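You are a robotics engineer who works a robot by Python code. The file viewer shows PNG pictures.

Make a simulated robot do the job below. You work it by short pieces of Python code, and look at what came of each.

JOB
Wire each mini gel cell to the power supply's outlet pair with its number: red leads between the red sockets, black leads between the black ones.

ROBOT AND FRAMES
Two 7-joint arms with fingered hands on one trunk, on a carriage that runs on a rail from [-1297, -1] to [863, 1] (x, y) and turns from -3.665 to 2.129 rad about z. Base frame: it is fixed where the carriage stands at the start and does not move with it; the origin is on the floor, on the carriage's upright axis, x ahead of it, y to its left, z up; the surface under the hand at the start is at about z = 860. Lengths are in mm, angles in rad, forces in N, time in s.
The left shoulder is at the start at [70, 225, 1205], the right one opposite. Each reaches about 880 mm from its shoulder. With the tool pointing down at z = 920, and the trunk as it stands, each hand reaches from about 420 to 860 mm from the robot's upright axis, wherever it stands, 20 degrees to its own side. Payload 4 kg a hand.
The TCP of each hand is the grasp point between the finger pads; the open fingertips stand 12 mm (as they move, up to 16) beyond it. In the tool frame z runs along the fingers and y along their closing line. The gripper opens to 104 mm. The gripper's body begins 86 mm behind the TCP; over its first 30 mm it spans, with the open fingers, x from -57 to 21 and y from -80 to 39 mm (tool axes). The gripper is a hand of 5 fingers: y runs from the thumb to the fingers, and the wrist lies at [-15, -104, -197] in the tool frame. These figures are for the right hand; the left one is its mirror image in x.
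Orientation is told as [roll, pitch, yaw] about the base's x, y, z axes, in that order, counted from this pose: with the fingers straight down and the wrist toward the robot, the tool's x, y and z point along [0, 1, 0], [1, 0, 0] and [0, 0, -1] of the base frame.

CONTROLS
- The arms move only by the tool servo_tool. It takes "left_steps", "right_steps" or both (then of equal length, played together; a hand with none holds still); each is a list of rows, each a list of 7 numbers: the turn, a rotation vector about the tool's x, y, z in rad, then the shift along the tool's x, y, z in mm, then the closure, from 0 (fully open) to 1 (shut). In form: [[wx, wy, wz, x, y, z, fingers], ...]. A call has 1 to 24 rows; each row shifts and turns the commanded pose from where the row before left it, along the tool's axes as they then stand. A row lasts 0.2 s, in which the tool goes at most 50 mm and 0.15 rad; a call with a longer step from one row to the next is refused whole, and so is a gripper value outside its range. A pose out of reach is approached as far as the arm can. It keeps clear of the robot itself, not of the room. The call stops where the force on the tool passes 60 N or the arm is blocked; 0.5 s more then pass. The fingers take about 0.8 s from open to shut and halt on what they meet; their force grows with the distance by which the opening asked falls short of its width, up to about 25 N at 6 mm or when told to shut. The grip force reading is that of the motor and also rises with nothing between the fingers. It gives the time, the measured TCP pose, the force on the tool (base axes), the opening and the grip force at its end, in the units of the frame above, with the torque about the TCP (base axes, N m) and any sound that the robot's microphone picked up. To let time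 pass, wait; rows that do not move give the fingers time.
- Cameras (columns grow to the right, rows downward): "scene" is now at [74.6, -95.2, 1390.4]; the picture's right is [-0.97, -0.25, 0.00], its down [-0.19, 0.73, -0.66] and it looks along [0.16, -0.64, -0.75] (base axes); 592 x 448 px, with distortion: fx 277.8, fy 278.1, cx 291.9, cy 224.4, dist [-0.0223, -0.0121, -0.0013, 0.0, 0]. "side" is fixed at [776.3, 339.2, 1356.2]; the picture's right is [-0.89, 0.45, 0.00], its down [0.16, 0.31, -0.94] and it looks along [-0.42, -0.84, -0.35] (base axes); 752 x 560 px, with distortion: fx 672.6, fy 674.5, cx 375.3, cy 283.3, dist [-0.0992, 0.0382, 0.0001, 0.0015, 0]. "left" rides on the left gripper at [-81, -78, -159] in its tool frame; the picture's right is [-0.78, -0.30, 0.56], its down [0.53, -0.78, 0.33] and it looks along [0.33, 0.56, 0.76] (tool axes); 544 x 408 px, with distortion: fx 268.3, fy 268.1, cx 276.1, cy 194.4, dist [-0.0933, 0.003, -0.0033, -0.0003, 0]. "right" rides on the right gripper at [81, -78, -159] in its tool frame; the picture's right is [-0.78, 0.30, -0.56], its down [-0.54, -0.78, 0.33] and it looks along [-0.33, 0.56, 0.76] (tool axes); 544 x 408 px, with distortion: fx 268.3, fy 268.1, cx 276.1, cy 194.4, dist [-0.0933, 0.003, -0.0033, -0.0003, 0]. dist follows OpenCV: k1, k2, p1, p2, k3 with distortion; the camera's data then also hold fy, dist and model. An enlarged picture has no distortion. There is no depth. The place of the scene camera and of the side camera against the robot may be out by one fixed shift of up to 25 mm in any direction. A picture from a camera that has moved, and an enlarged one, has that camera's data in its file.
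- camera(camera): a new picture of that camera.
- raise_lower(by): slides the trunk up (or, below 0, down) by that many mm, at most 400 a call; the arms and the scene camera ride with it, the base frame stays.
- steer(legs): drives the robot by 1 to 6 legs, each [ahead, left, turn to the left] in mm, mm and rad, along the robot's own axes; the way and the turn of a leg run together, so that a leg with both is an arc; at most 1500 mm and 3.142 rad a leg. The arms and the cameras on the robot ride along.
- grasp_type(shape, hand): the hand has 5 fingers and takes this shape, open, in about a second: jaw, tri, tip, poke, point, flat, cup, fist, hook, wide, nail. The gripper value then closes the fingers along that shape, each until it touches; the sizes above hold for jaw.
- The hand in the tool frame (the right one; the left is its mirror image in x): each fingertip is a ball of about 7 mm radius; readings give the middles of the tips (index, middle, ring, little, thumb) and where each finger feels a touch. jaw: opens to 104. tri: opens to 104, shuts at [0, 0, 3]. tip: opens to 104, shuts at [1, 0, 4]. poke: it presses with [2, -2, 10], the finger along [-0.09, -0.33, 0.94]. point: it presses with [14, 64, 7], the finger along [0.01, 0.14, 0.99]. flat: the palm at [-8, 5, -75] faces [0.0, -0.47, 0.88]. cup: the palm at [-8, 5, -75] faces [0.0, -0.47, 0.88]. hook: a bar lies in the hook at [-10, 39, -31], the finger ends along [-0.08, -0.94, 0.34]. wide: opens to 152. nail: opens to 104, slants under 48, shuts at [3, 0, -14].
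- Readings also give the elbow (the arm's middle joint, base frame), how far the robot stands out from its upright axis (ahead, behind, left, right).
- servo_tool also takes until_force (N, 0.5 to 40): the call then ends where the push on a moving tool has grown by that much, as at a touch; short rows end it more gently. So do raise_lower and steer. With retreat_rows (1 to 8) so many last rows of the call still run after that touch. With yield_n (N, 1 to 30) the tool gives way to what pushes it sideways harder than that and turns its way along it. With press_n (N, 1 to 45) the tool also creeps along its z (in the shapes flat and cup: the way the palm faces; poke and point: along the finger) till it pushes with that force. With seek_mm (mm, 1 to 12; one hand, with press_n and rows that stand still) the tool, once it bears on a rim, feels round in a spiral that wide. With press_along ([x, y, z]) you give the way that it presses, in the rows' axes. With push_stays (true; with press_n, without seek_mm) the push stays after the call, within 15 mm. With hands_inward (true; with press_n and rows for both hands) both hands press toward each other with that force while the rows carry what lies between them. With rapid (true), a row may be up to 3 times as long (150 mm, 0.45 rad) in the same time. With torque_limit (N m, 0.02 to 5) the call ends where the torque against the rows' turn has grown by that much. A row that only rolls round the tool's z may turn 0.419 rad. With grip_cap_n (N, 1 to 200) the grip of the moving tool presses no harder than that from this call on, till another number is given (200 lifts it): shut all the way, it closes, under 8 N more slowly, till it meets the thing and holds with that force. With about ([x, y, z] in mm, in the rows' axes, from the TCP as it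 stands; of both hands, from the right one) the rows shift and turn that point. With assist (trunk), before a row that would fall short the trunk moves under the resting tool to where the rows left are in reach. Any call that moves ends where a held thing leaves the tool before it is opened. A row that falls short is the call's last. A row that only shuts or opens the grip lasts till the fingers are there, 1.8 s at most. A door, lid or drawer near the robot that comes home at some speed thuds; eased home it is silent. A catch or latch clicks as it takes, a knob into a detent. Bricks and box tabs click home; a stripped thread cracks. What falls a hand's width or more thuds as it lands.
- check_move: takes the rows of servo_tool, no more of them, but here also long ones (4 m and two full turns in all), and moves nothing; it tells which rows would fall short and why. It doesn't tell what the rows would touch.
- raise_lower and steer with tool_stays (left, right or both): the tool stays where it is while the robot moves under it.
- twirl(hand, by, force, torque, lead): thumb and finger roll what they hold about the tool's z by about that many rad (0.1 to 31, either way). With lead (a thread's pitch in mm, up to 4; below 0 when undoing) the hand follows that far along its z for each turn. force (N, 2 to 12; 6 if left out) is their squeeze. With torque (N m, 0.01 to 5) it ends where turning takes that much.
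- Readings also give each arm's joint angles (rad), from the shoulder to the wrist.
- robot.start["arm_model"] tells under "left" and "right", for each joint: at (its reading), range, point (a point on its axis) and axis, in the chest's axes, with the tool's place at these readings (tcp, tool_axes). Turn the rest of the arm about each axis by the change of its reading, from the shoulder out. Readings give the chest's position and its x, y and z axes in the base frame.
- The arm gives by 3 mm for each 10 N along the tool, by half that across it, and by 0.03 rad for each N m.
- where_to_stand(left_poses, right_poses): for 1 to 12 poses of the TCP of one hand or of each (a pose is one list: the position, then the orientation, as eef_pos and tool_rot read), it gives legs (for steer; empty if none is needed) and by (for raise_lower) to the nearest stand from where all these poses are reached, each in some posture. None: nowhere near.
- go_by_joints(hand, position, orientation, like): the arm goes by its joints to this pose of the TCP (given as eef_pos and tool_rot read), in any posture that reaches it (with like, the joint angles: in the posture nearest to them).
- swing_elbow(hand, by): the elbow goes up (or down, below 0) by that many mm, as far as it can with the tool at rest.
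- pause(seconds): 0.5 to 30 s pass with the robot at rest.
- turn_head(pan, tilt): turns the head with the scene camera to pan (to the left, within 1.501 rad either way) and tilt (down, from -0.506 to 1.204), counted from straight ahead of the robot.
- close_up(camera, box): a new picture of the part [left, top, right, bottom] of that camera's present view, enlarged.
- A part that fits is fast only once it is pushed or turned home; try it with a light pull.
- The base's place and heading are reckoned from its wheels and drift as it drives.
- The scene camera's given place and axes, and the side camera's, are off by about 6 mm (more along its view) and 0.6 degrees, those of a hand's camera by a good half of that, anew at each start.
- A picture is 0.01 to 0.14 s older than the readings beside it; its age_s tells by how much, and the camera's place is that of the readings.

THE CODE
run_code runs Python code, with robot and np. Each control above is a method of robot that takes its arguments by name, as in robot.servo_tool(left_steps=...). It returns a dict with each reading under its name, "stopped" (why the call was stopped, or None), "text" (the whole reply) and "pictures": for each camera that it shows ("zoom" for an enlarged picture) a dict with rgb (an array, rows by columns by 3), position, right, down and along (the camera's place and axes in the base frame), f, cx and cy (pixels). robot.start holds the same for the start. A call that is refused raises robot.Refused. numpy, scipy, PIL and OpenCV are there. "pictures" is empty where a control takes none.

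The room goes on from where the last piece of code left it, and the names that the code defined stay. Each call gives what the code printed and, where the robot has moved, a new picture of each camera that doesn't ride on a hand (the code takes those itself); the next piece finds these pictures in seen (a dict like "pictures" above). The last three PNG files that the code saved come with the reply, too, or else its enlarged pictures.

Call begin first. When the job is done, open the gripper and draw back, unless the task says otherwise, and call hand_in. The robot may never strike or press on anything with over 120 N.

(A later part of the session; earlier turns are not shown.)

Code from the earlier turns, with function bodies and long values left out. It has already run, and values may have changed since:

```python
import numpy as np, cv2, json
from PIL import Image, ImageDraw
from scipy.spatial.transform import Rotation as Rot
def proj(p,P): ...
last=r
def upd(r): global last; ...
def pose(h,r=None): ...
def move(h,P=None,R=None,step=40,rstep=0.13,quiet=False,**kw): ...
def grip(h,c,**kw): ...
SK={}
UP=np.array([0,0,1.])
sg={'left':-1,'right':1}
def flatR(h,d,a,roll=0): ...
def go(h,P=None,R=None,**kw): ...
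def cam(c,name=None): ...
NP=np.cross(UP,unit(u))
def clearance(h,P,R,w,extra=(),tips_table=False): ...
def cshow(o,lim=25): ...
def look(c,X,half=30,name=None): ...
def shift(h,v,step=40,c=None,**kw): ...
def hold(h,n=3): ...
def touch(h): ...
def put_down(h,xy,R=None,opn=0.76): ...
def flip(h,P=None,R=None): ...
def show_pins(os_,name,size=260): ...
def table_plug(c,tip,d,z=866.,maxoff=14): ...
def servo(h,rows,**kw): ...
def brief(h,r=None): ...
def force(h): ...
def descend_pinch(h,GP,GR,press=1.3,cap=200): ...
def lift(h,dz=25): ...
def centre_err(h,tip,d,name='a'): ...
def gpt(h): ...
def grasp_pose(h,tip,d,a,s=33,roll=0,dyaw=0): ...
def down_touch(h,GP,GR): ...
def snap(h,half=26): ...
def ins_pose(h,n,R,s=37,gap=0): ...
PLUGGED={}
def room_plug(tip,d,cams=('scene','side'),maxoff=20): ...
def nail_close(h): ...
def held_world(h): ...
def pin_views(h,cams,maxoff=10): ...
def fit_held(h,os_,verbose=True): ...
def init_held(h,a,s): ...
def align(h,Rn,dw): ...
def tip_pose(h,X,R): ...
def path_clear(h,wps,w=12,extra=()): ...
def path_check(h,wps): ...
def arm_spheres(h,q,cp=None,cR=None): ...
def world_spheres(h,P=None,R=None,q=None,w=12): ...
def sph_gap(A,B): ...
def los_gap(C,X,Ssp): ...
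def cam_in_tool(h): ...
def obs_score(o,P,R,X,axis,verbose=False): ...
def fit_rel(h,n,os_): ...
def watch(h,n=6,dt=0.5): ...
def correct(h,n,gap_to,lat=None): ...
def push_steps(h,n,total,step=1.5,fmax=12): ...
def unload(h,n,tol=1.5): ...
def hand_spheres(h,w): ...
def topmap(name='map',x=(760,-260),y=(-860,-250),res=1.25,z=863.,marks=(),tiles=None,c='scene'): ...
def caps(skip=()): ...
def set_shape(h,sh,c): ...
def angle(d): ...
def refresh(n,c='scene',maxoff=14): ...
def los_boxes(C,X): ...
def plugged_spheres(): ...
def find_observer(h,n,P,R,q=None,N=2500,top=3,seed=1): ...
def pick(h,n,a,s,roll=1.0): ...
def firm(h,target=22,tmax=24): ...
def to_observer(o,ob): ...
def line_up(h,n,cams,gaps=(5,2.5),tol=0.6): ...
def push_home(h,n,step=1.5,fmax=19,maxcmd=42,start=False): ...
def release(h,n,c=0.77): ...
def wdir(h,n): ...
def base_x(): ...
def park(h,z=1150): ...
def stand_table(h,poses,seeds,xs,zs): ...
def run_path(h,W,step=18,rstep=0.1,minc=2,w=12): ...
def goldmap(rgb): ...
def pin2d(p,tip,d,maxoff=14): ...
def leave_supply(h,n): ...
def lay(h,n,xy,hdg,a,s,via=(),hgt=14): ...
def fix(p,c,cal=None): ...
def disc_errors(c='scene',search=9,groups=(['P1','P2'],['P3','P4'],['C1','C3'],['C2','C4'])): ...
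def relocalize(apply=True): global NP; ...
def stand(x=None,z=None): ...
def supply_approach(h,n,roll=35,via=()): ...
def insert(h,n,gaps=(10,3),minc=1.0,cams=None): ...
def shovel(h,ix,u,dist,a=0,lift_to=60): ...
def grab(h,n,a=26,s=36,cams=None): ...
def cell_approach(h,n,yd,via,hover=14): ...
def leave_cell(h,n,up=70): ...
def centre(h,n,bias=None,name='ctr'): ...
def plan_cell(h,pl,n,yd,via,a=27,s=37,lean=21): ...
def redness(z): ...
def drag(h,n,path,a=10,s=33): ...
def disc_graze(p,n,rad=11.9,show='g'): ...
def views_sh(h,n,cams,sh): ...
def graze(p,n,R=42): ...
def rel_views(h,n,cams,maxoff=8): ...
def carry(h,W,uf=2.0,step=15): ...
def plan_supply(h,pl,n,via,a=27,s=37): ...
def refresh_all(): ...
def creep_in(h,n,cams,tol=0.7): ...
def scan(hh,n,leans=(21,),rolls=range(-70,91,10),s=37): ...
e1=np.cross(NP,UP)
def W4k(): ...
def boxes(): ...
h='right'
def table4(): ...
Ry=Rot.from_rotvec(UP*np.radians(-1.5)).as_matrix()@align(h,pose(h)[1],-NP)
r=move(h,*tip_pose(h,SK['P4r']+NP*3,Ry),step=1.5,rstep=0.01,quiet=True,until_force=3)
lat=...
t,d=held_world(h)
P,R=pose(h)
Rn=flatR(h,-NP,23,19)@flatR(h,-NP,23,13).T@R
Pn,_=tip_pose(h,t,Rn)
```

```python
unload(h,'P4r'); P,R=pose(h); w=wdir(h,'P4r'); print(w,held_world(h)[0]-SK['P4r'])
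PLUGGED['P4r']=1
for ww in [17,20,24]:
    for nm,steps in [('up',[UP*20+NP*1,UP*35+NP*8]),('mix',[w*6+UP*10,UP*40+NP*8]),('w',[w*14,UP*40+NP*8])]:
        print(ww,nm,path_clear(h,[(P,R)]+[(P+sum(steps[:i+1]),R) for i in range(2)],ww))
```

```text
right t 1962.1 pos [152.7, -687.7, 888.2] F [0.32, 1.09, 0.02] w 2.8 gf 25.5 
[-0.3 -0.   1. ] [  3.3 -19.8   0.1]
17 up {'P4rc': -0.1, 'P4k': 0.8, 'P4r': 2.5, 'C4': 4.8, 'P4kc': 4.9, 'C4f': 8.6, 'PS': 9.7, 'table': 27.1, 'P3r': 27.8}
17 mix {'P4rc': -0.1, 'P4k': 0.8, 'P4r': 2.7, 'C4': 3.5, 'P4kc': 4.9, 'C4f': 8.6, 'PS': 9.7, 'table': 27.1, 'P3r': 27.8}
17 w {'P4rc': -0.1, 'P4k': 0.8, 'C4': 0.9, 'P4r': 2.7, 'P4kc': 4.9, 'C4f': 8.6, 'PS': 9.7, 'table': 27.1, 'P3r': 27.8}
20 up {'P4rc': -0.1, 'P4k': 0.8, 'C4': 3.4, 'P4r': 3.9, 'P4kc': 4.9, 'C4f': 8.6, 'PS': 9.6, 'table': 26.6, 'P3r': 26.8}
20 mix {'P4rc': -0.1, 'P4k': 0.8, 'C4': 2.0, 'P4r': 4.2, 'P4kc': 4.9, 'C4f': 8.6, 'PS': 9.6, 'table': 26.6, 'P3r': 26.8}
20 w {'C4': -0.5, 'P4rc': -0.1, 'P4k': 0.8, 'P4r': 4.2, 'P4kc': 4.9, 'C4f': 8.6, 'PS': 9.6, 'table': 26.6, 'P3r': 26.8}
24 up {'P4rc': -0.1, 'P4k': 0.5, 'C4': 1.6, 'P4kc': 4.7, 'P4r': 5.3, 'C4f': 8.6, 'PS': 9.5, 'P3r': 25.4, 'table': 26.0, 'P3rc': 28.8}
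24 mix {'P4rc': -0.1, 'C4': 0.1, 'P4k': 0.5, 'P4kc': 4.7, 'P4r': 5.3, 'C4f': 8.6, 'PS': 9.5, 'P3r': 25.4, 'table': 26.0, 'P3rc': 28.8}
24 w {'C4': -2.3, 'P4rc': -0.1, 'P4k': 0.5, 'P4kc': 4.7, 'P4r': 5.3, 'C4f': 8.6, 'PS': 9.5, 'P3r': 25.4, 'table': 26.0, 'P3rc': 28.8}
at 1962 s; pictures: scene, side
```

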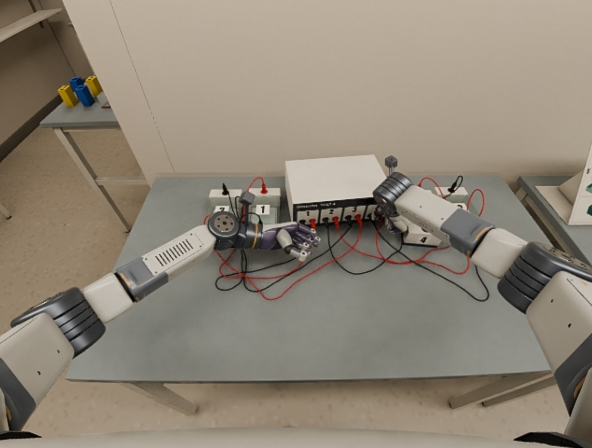

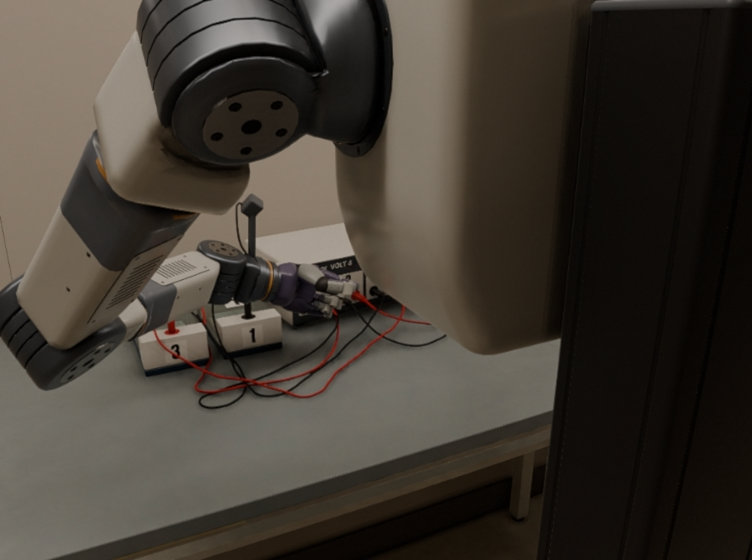

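```python
grip(h,0.82); hold(h); brief(h); print(touch(h))
for v,st in [(UP*20+NP*1,2.5),(UP*35+NP*8,6)]:
    r=shift(h,v,step=st,until_force=2.5); brief(h); print(touch(h))
    if r['stopped']: break
look('left',SK['P4r']+NP*25+UP*15,65,'b'); look(h,SK['P4r']+NP*35+UP*5-e1*25,70,'c');
```

```text
right t 1964.2 pos [153.7, -688.6, 889.4] F [0.08, -0.06, -0.09] w 19.3 gf 0.1 
None
right t 1966.4 pos [152.0, -687.4, 908.6] F [0.6, -0.7, -0.6] w 19.3 gf 0.0 
None
right t 1968.3 pos [152.0, -679.2, 944.8] F [0.9, -0.2, -0.4] w 19.3 gf 0.0 
None
at 1968 s; pictures: scene, side, b.png, c.png
```

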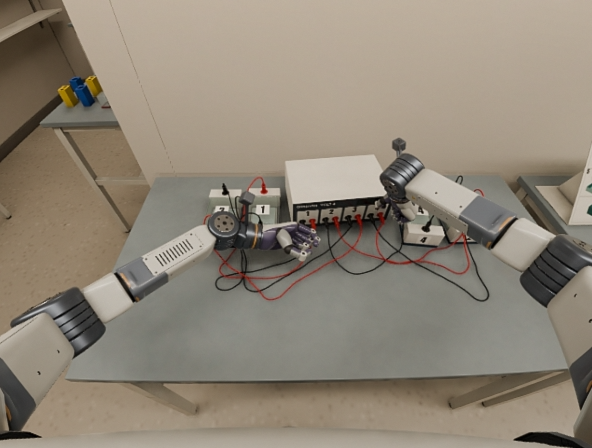

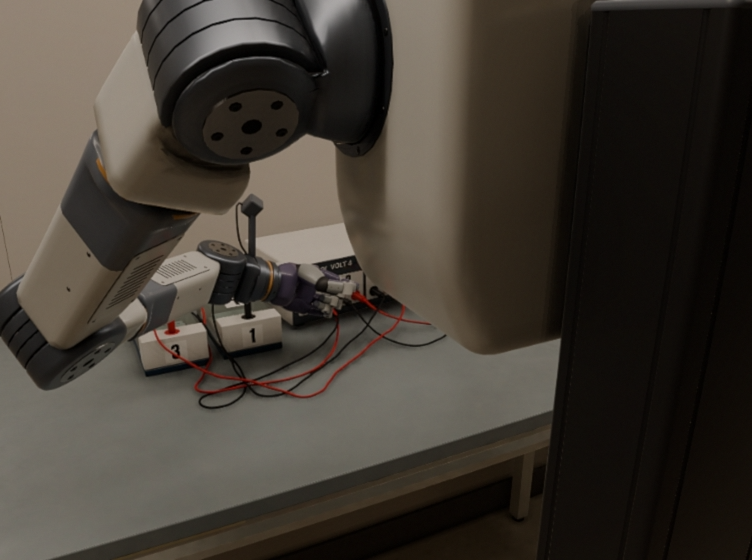

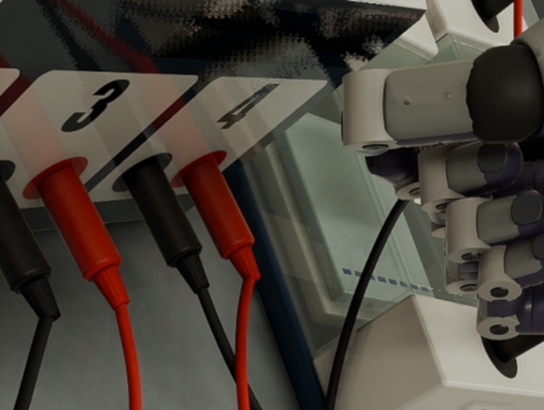

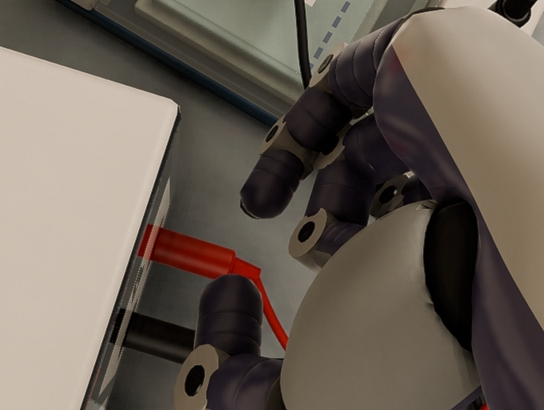

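```python
r=shift(h,UP*70+NP*25,step=8,until_force=2.0); print(r['stopped']); look('left',SK['P4r']+NP*35+UP*45,110,'a')
park('left'); park('right')
look('scene',(SK['P2r']+SK['P3k'])/2+NP*15,120,'b')
topmap(x=(760,-260),y=(-900,-350),res=1.4,tiles=(3,2))
```

```text
None
  parked left [1.044, 1.583, -1.051, 2.094, 1.492, -0.843, 0.667]
  parked right [1.037, 1.552, -1.033, 2.094, -1.67, 0.857, -2.461]
at 1980 s; pictures: scene, side, a.png, b.png, map.png
```

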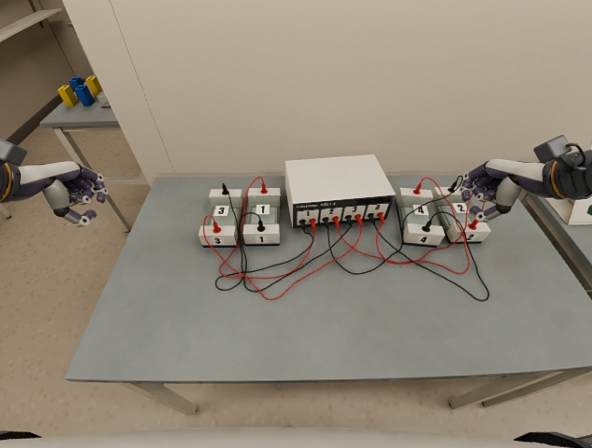

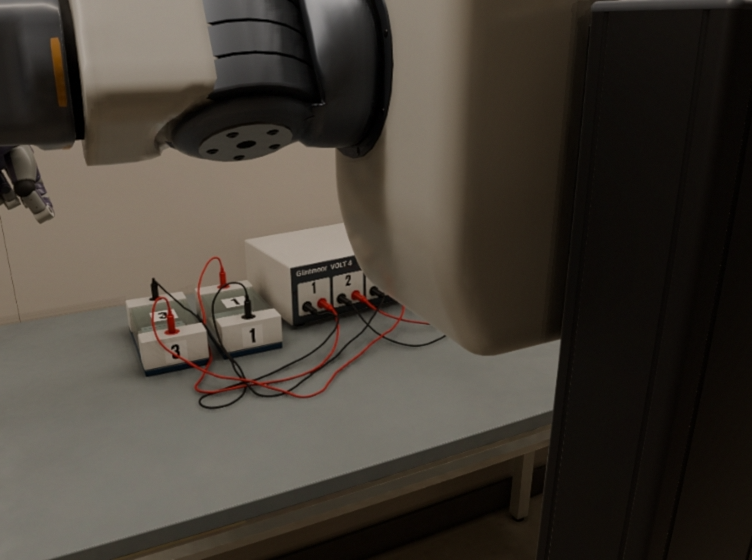

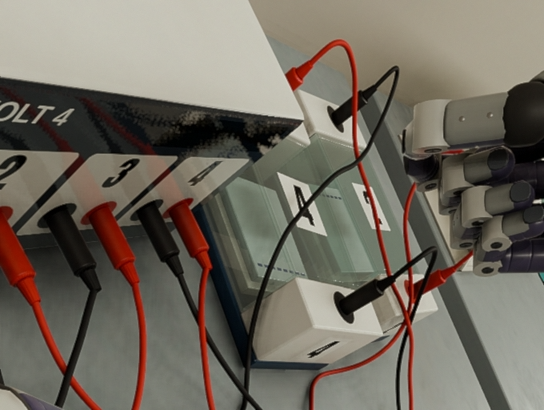

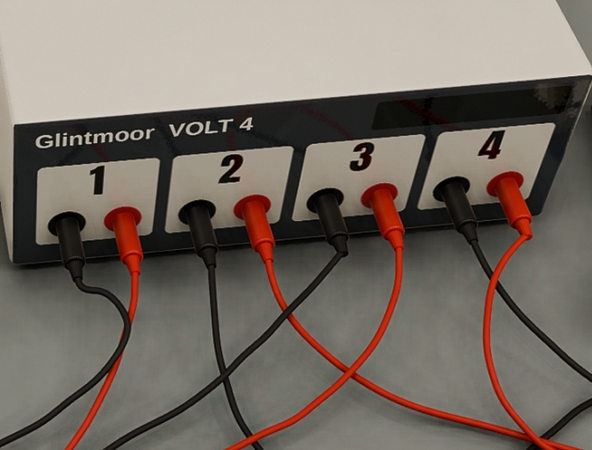

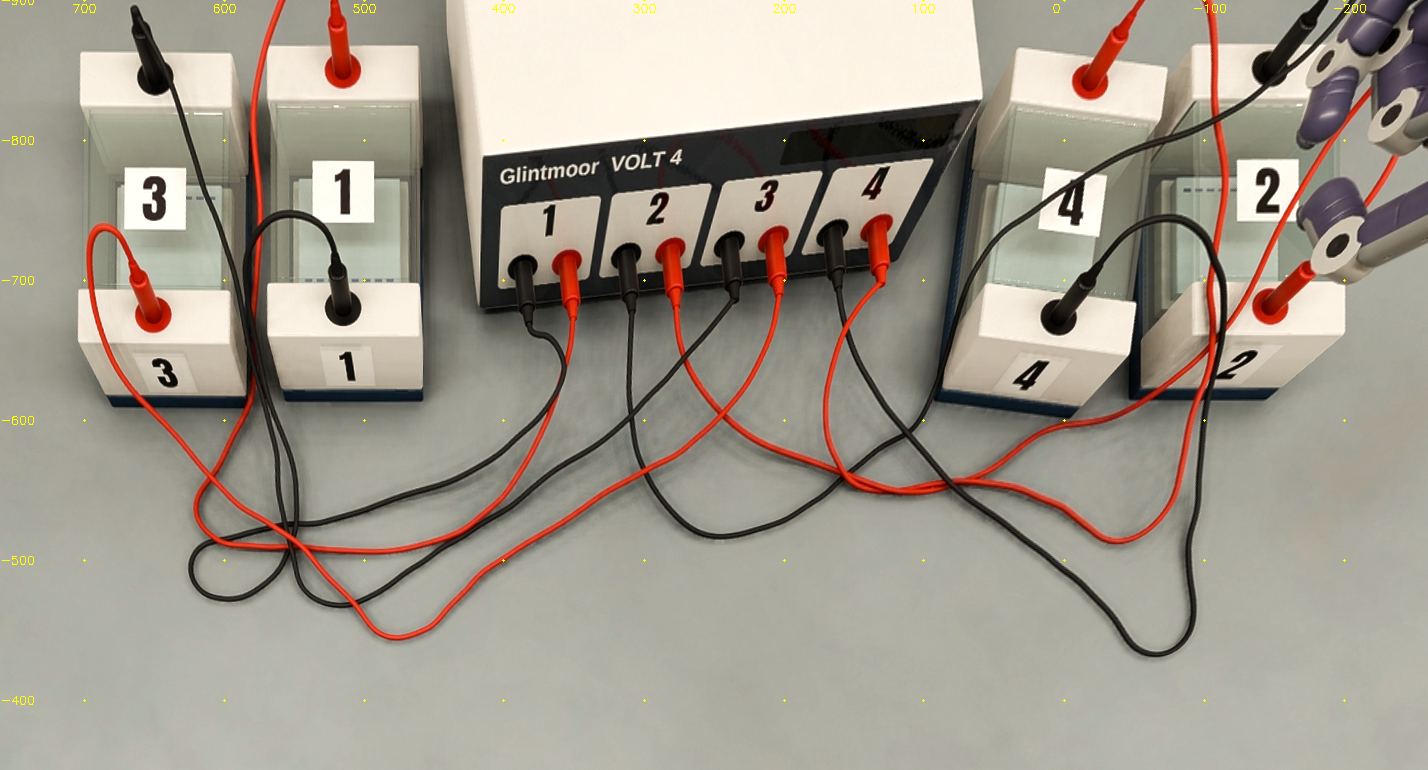

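```python
for s_ in ['left','right']:
    P,R=pose(s_); go(s_,[base_x()-sg[s_]*400,-420,1230],R,quiet=True)
for s_ in ['left','right']:
    set_shape(s_,'jaw',0.0); brief(s_)
r=upd(robot.steer(legs=[[0,float(200-base_x()),0]])); print(r['stopped'],last['robot x, y, heading'])
upd(robot.pause(seconds=3.))
ims=[]
for n in ['C3k','C1r','C4r','C2k','C3r','C1k','C4k','C2r']:
    p=look('scene',SK[n]+UP*12,30); im=p['rgb'].copy(); u=proj(p,SK[n]); H_,W_=im.shape[:2]
    x0=int(np.clip(u[0]-130,0,W_-260)); y0=int(np.clip(u[1]-170,0,H_-260)); cv2.circle(im,(int(u[0]),int(u[1])),2,(0,255,0),-1)
    im=cv2.resize(np.clip(im[y0:y0+260,x0:x0+260]*1.3,0,255).astype(np.uint8),(340,340),interpolation=cv2.INTER_CUBIC); cv2.putText(im,n,(5,20),0,0.7,(255,255,0),2); ims.append(im)
Image.fromarray(np.vstack([np.hstack(ims[:4]),np.hstack(ims[4:])])).save('cells.png')
look('side',(SK['P2r']+SK['P3k'])/2+NP*15,110,'sup')
a=robot.start['pictures']['side']['rgb']; b=cam('side')['rgb']
Image.fromarray(np.clip(np.vstack([cv2.resize(x[180:480,60:660],None,fx=1.8,fy=1.8,interpolation=cv2.INTER_CUBIC) for x in (a,b)])*1.3,0,255).astype(np.uint8)).save('cmp.png')
```

```text
OFF by 3.8 mm 0.004 rad
left t 1983.0 pos [838.3, -420.3, 1229.0] F [0.2, -0.1, 0.1] w 96.1 gf 0.1 
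right t 1983.9 pos [36.1, -421.2, 1232.2] F [0.2, 0.1, -0.9] w 93.5 gf 0.1 
None [193.9, -1.3, -1.581]
at 1993 s; pictures: scene, side, cells.png, sup.png, cmp.png
```

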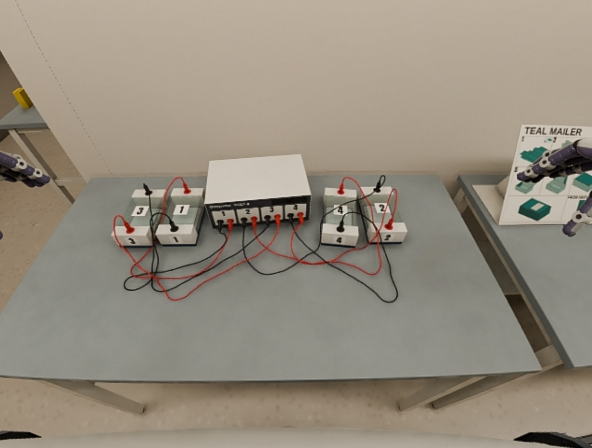

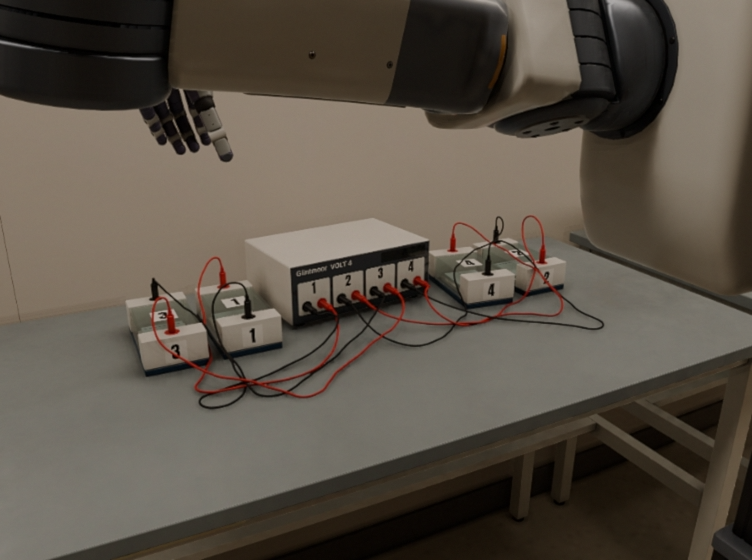

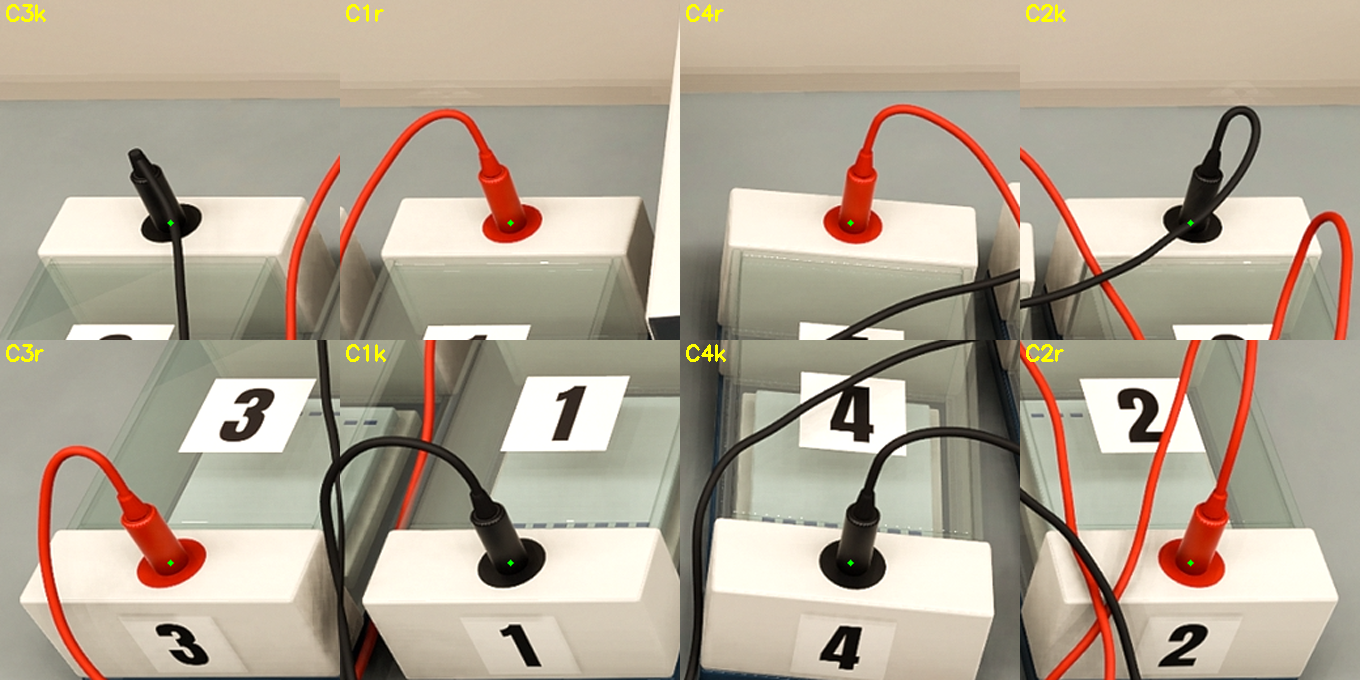

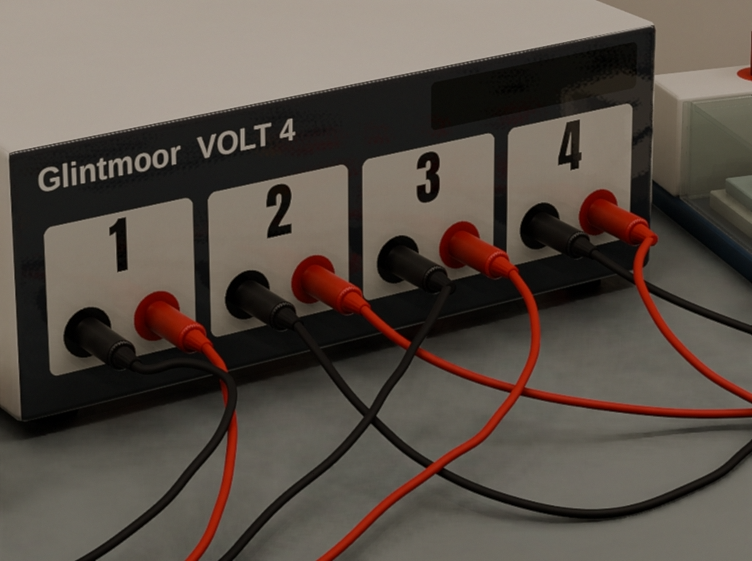

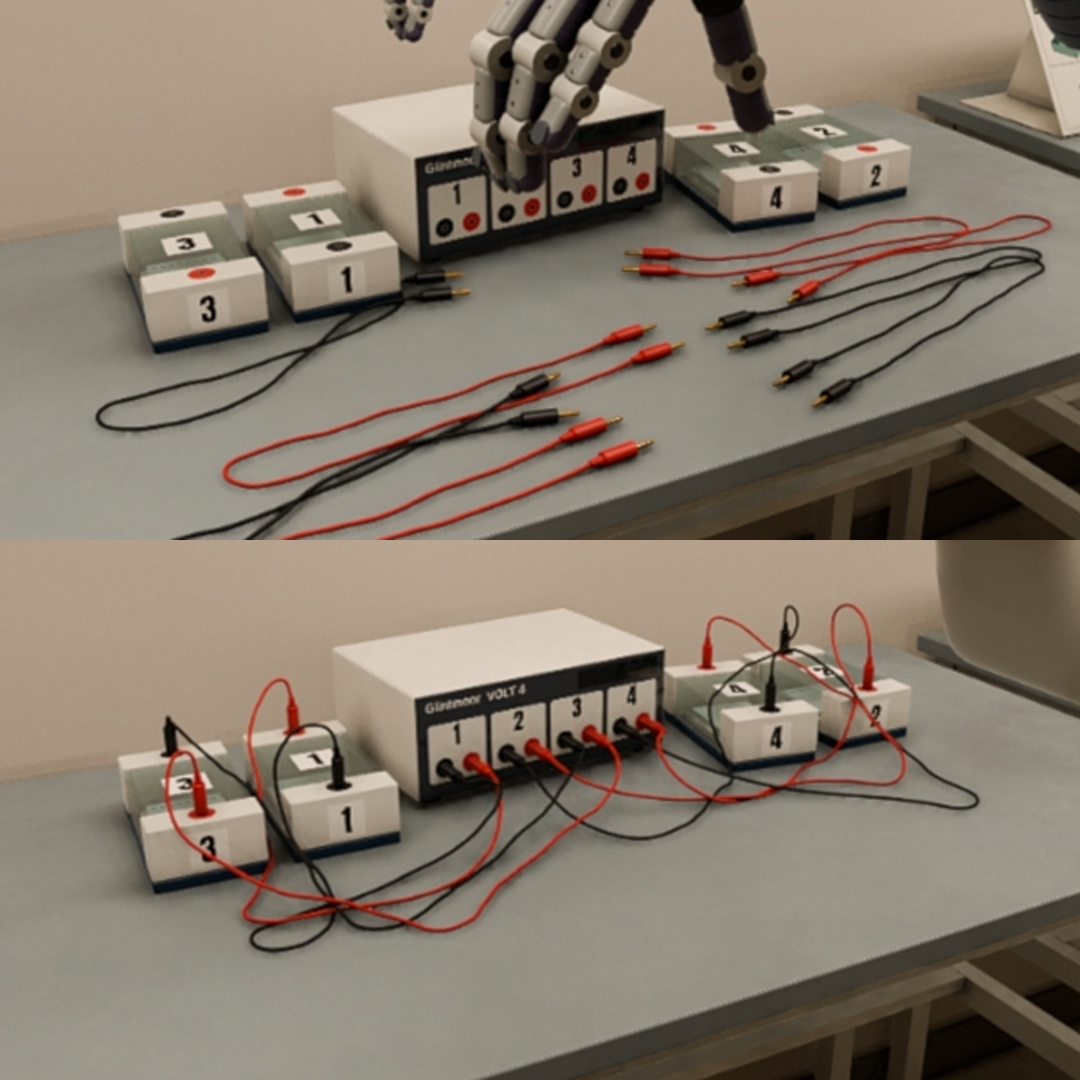

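Request:
hand_in()

```text
Handed in.
```

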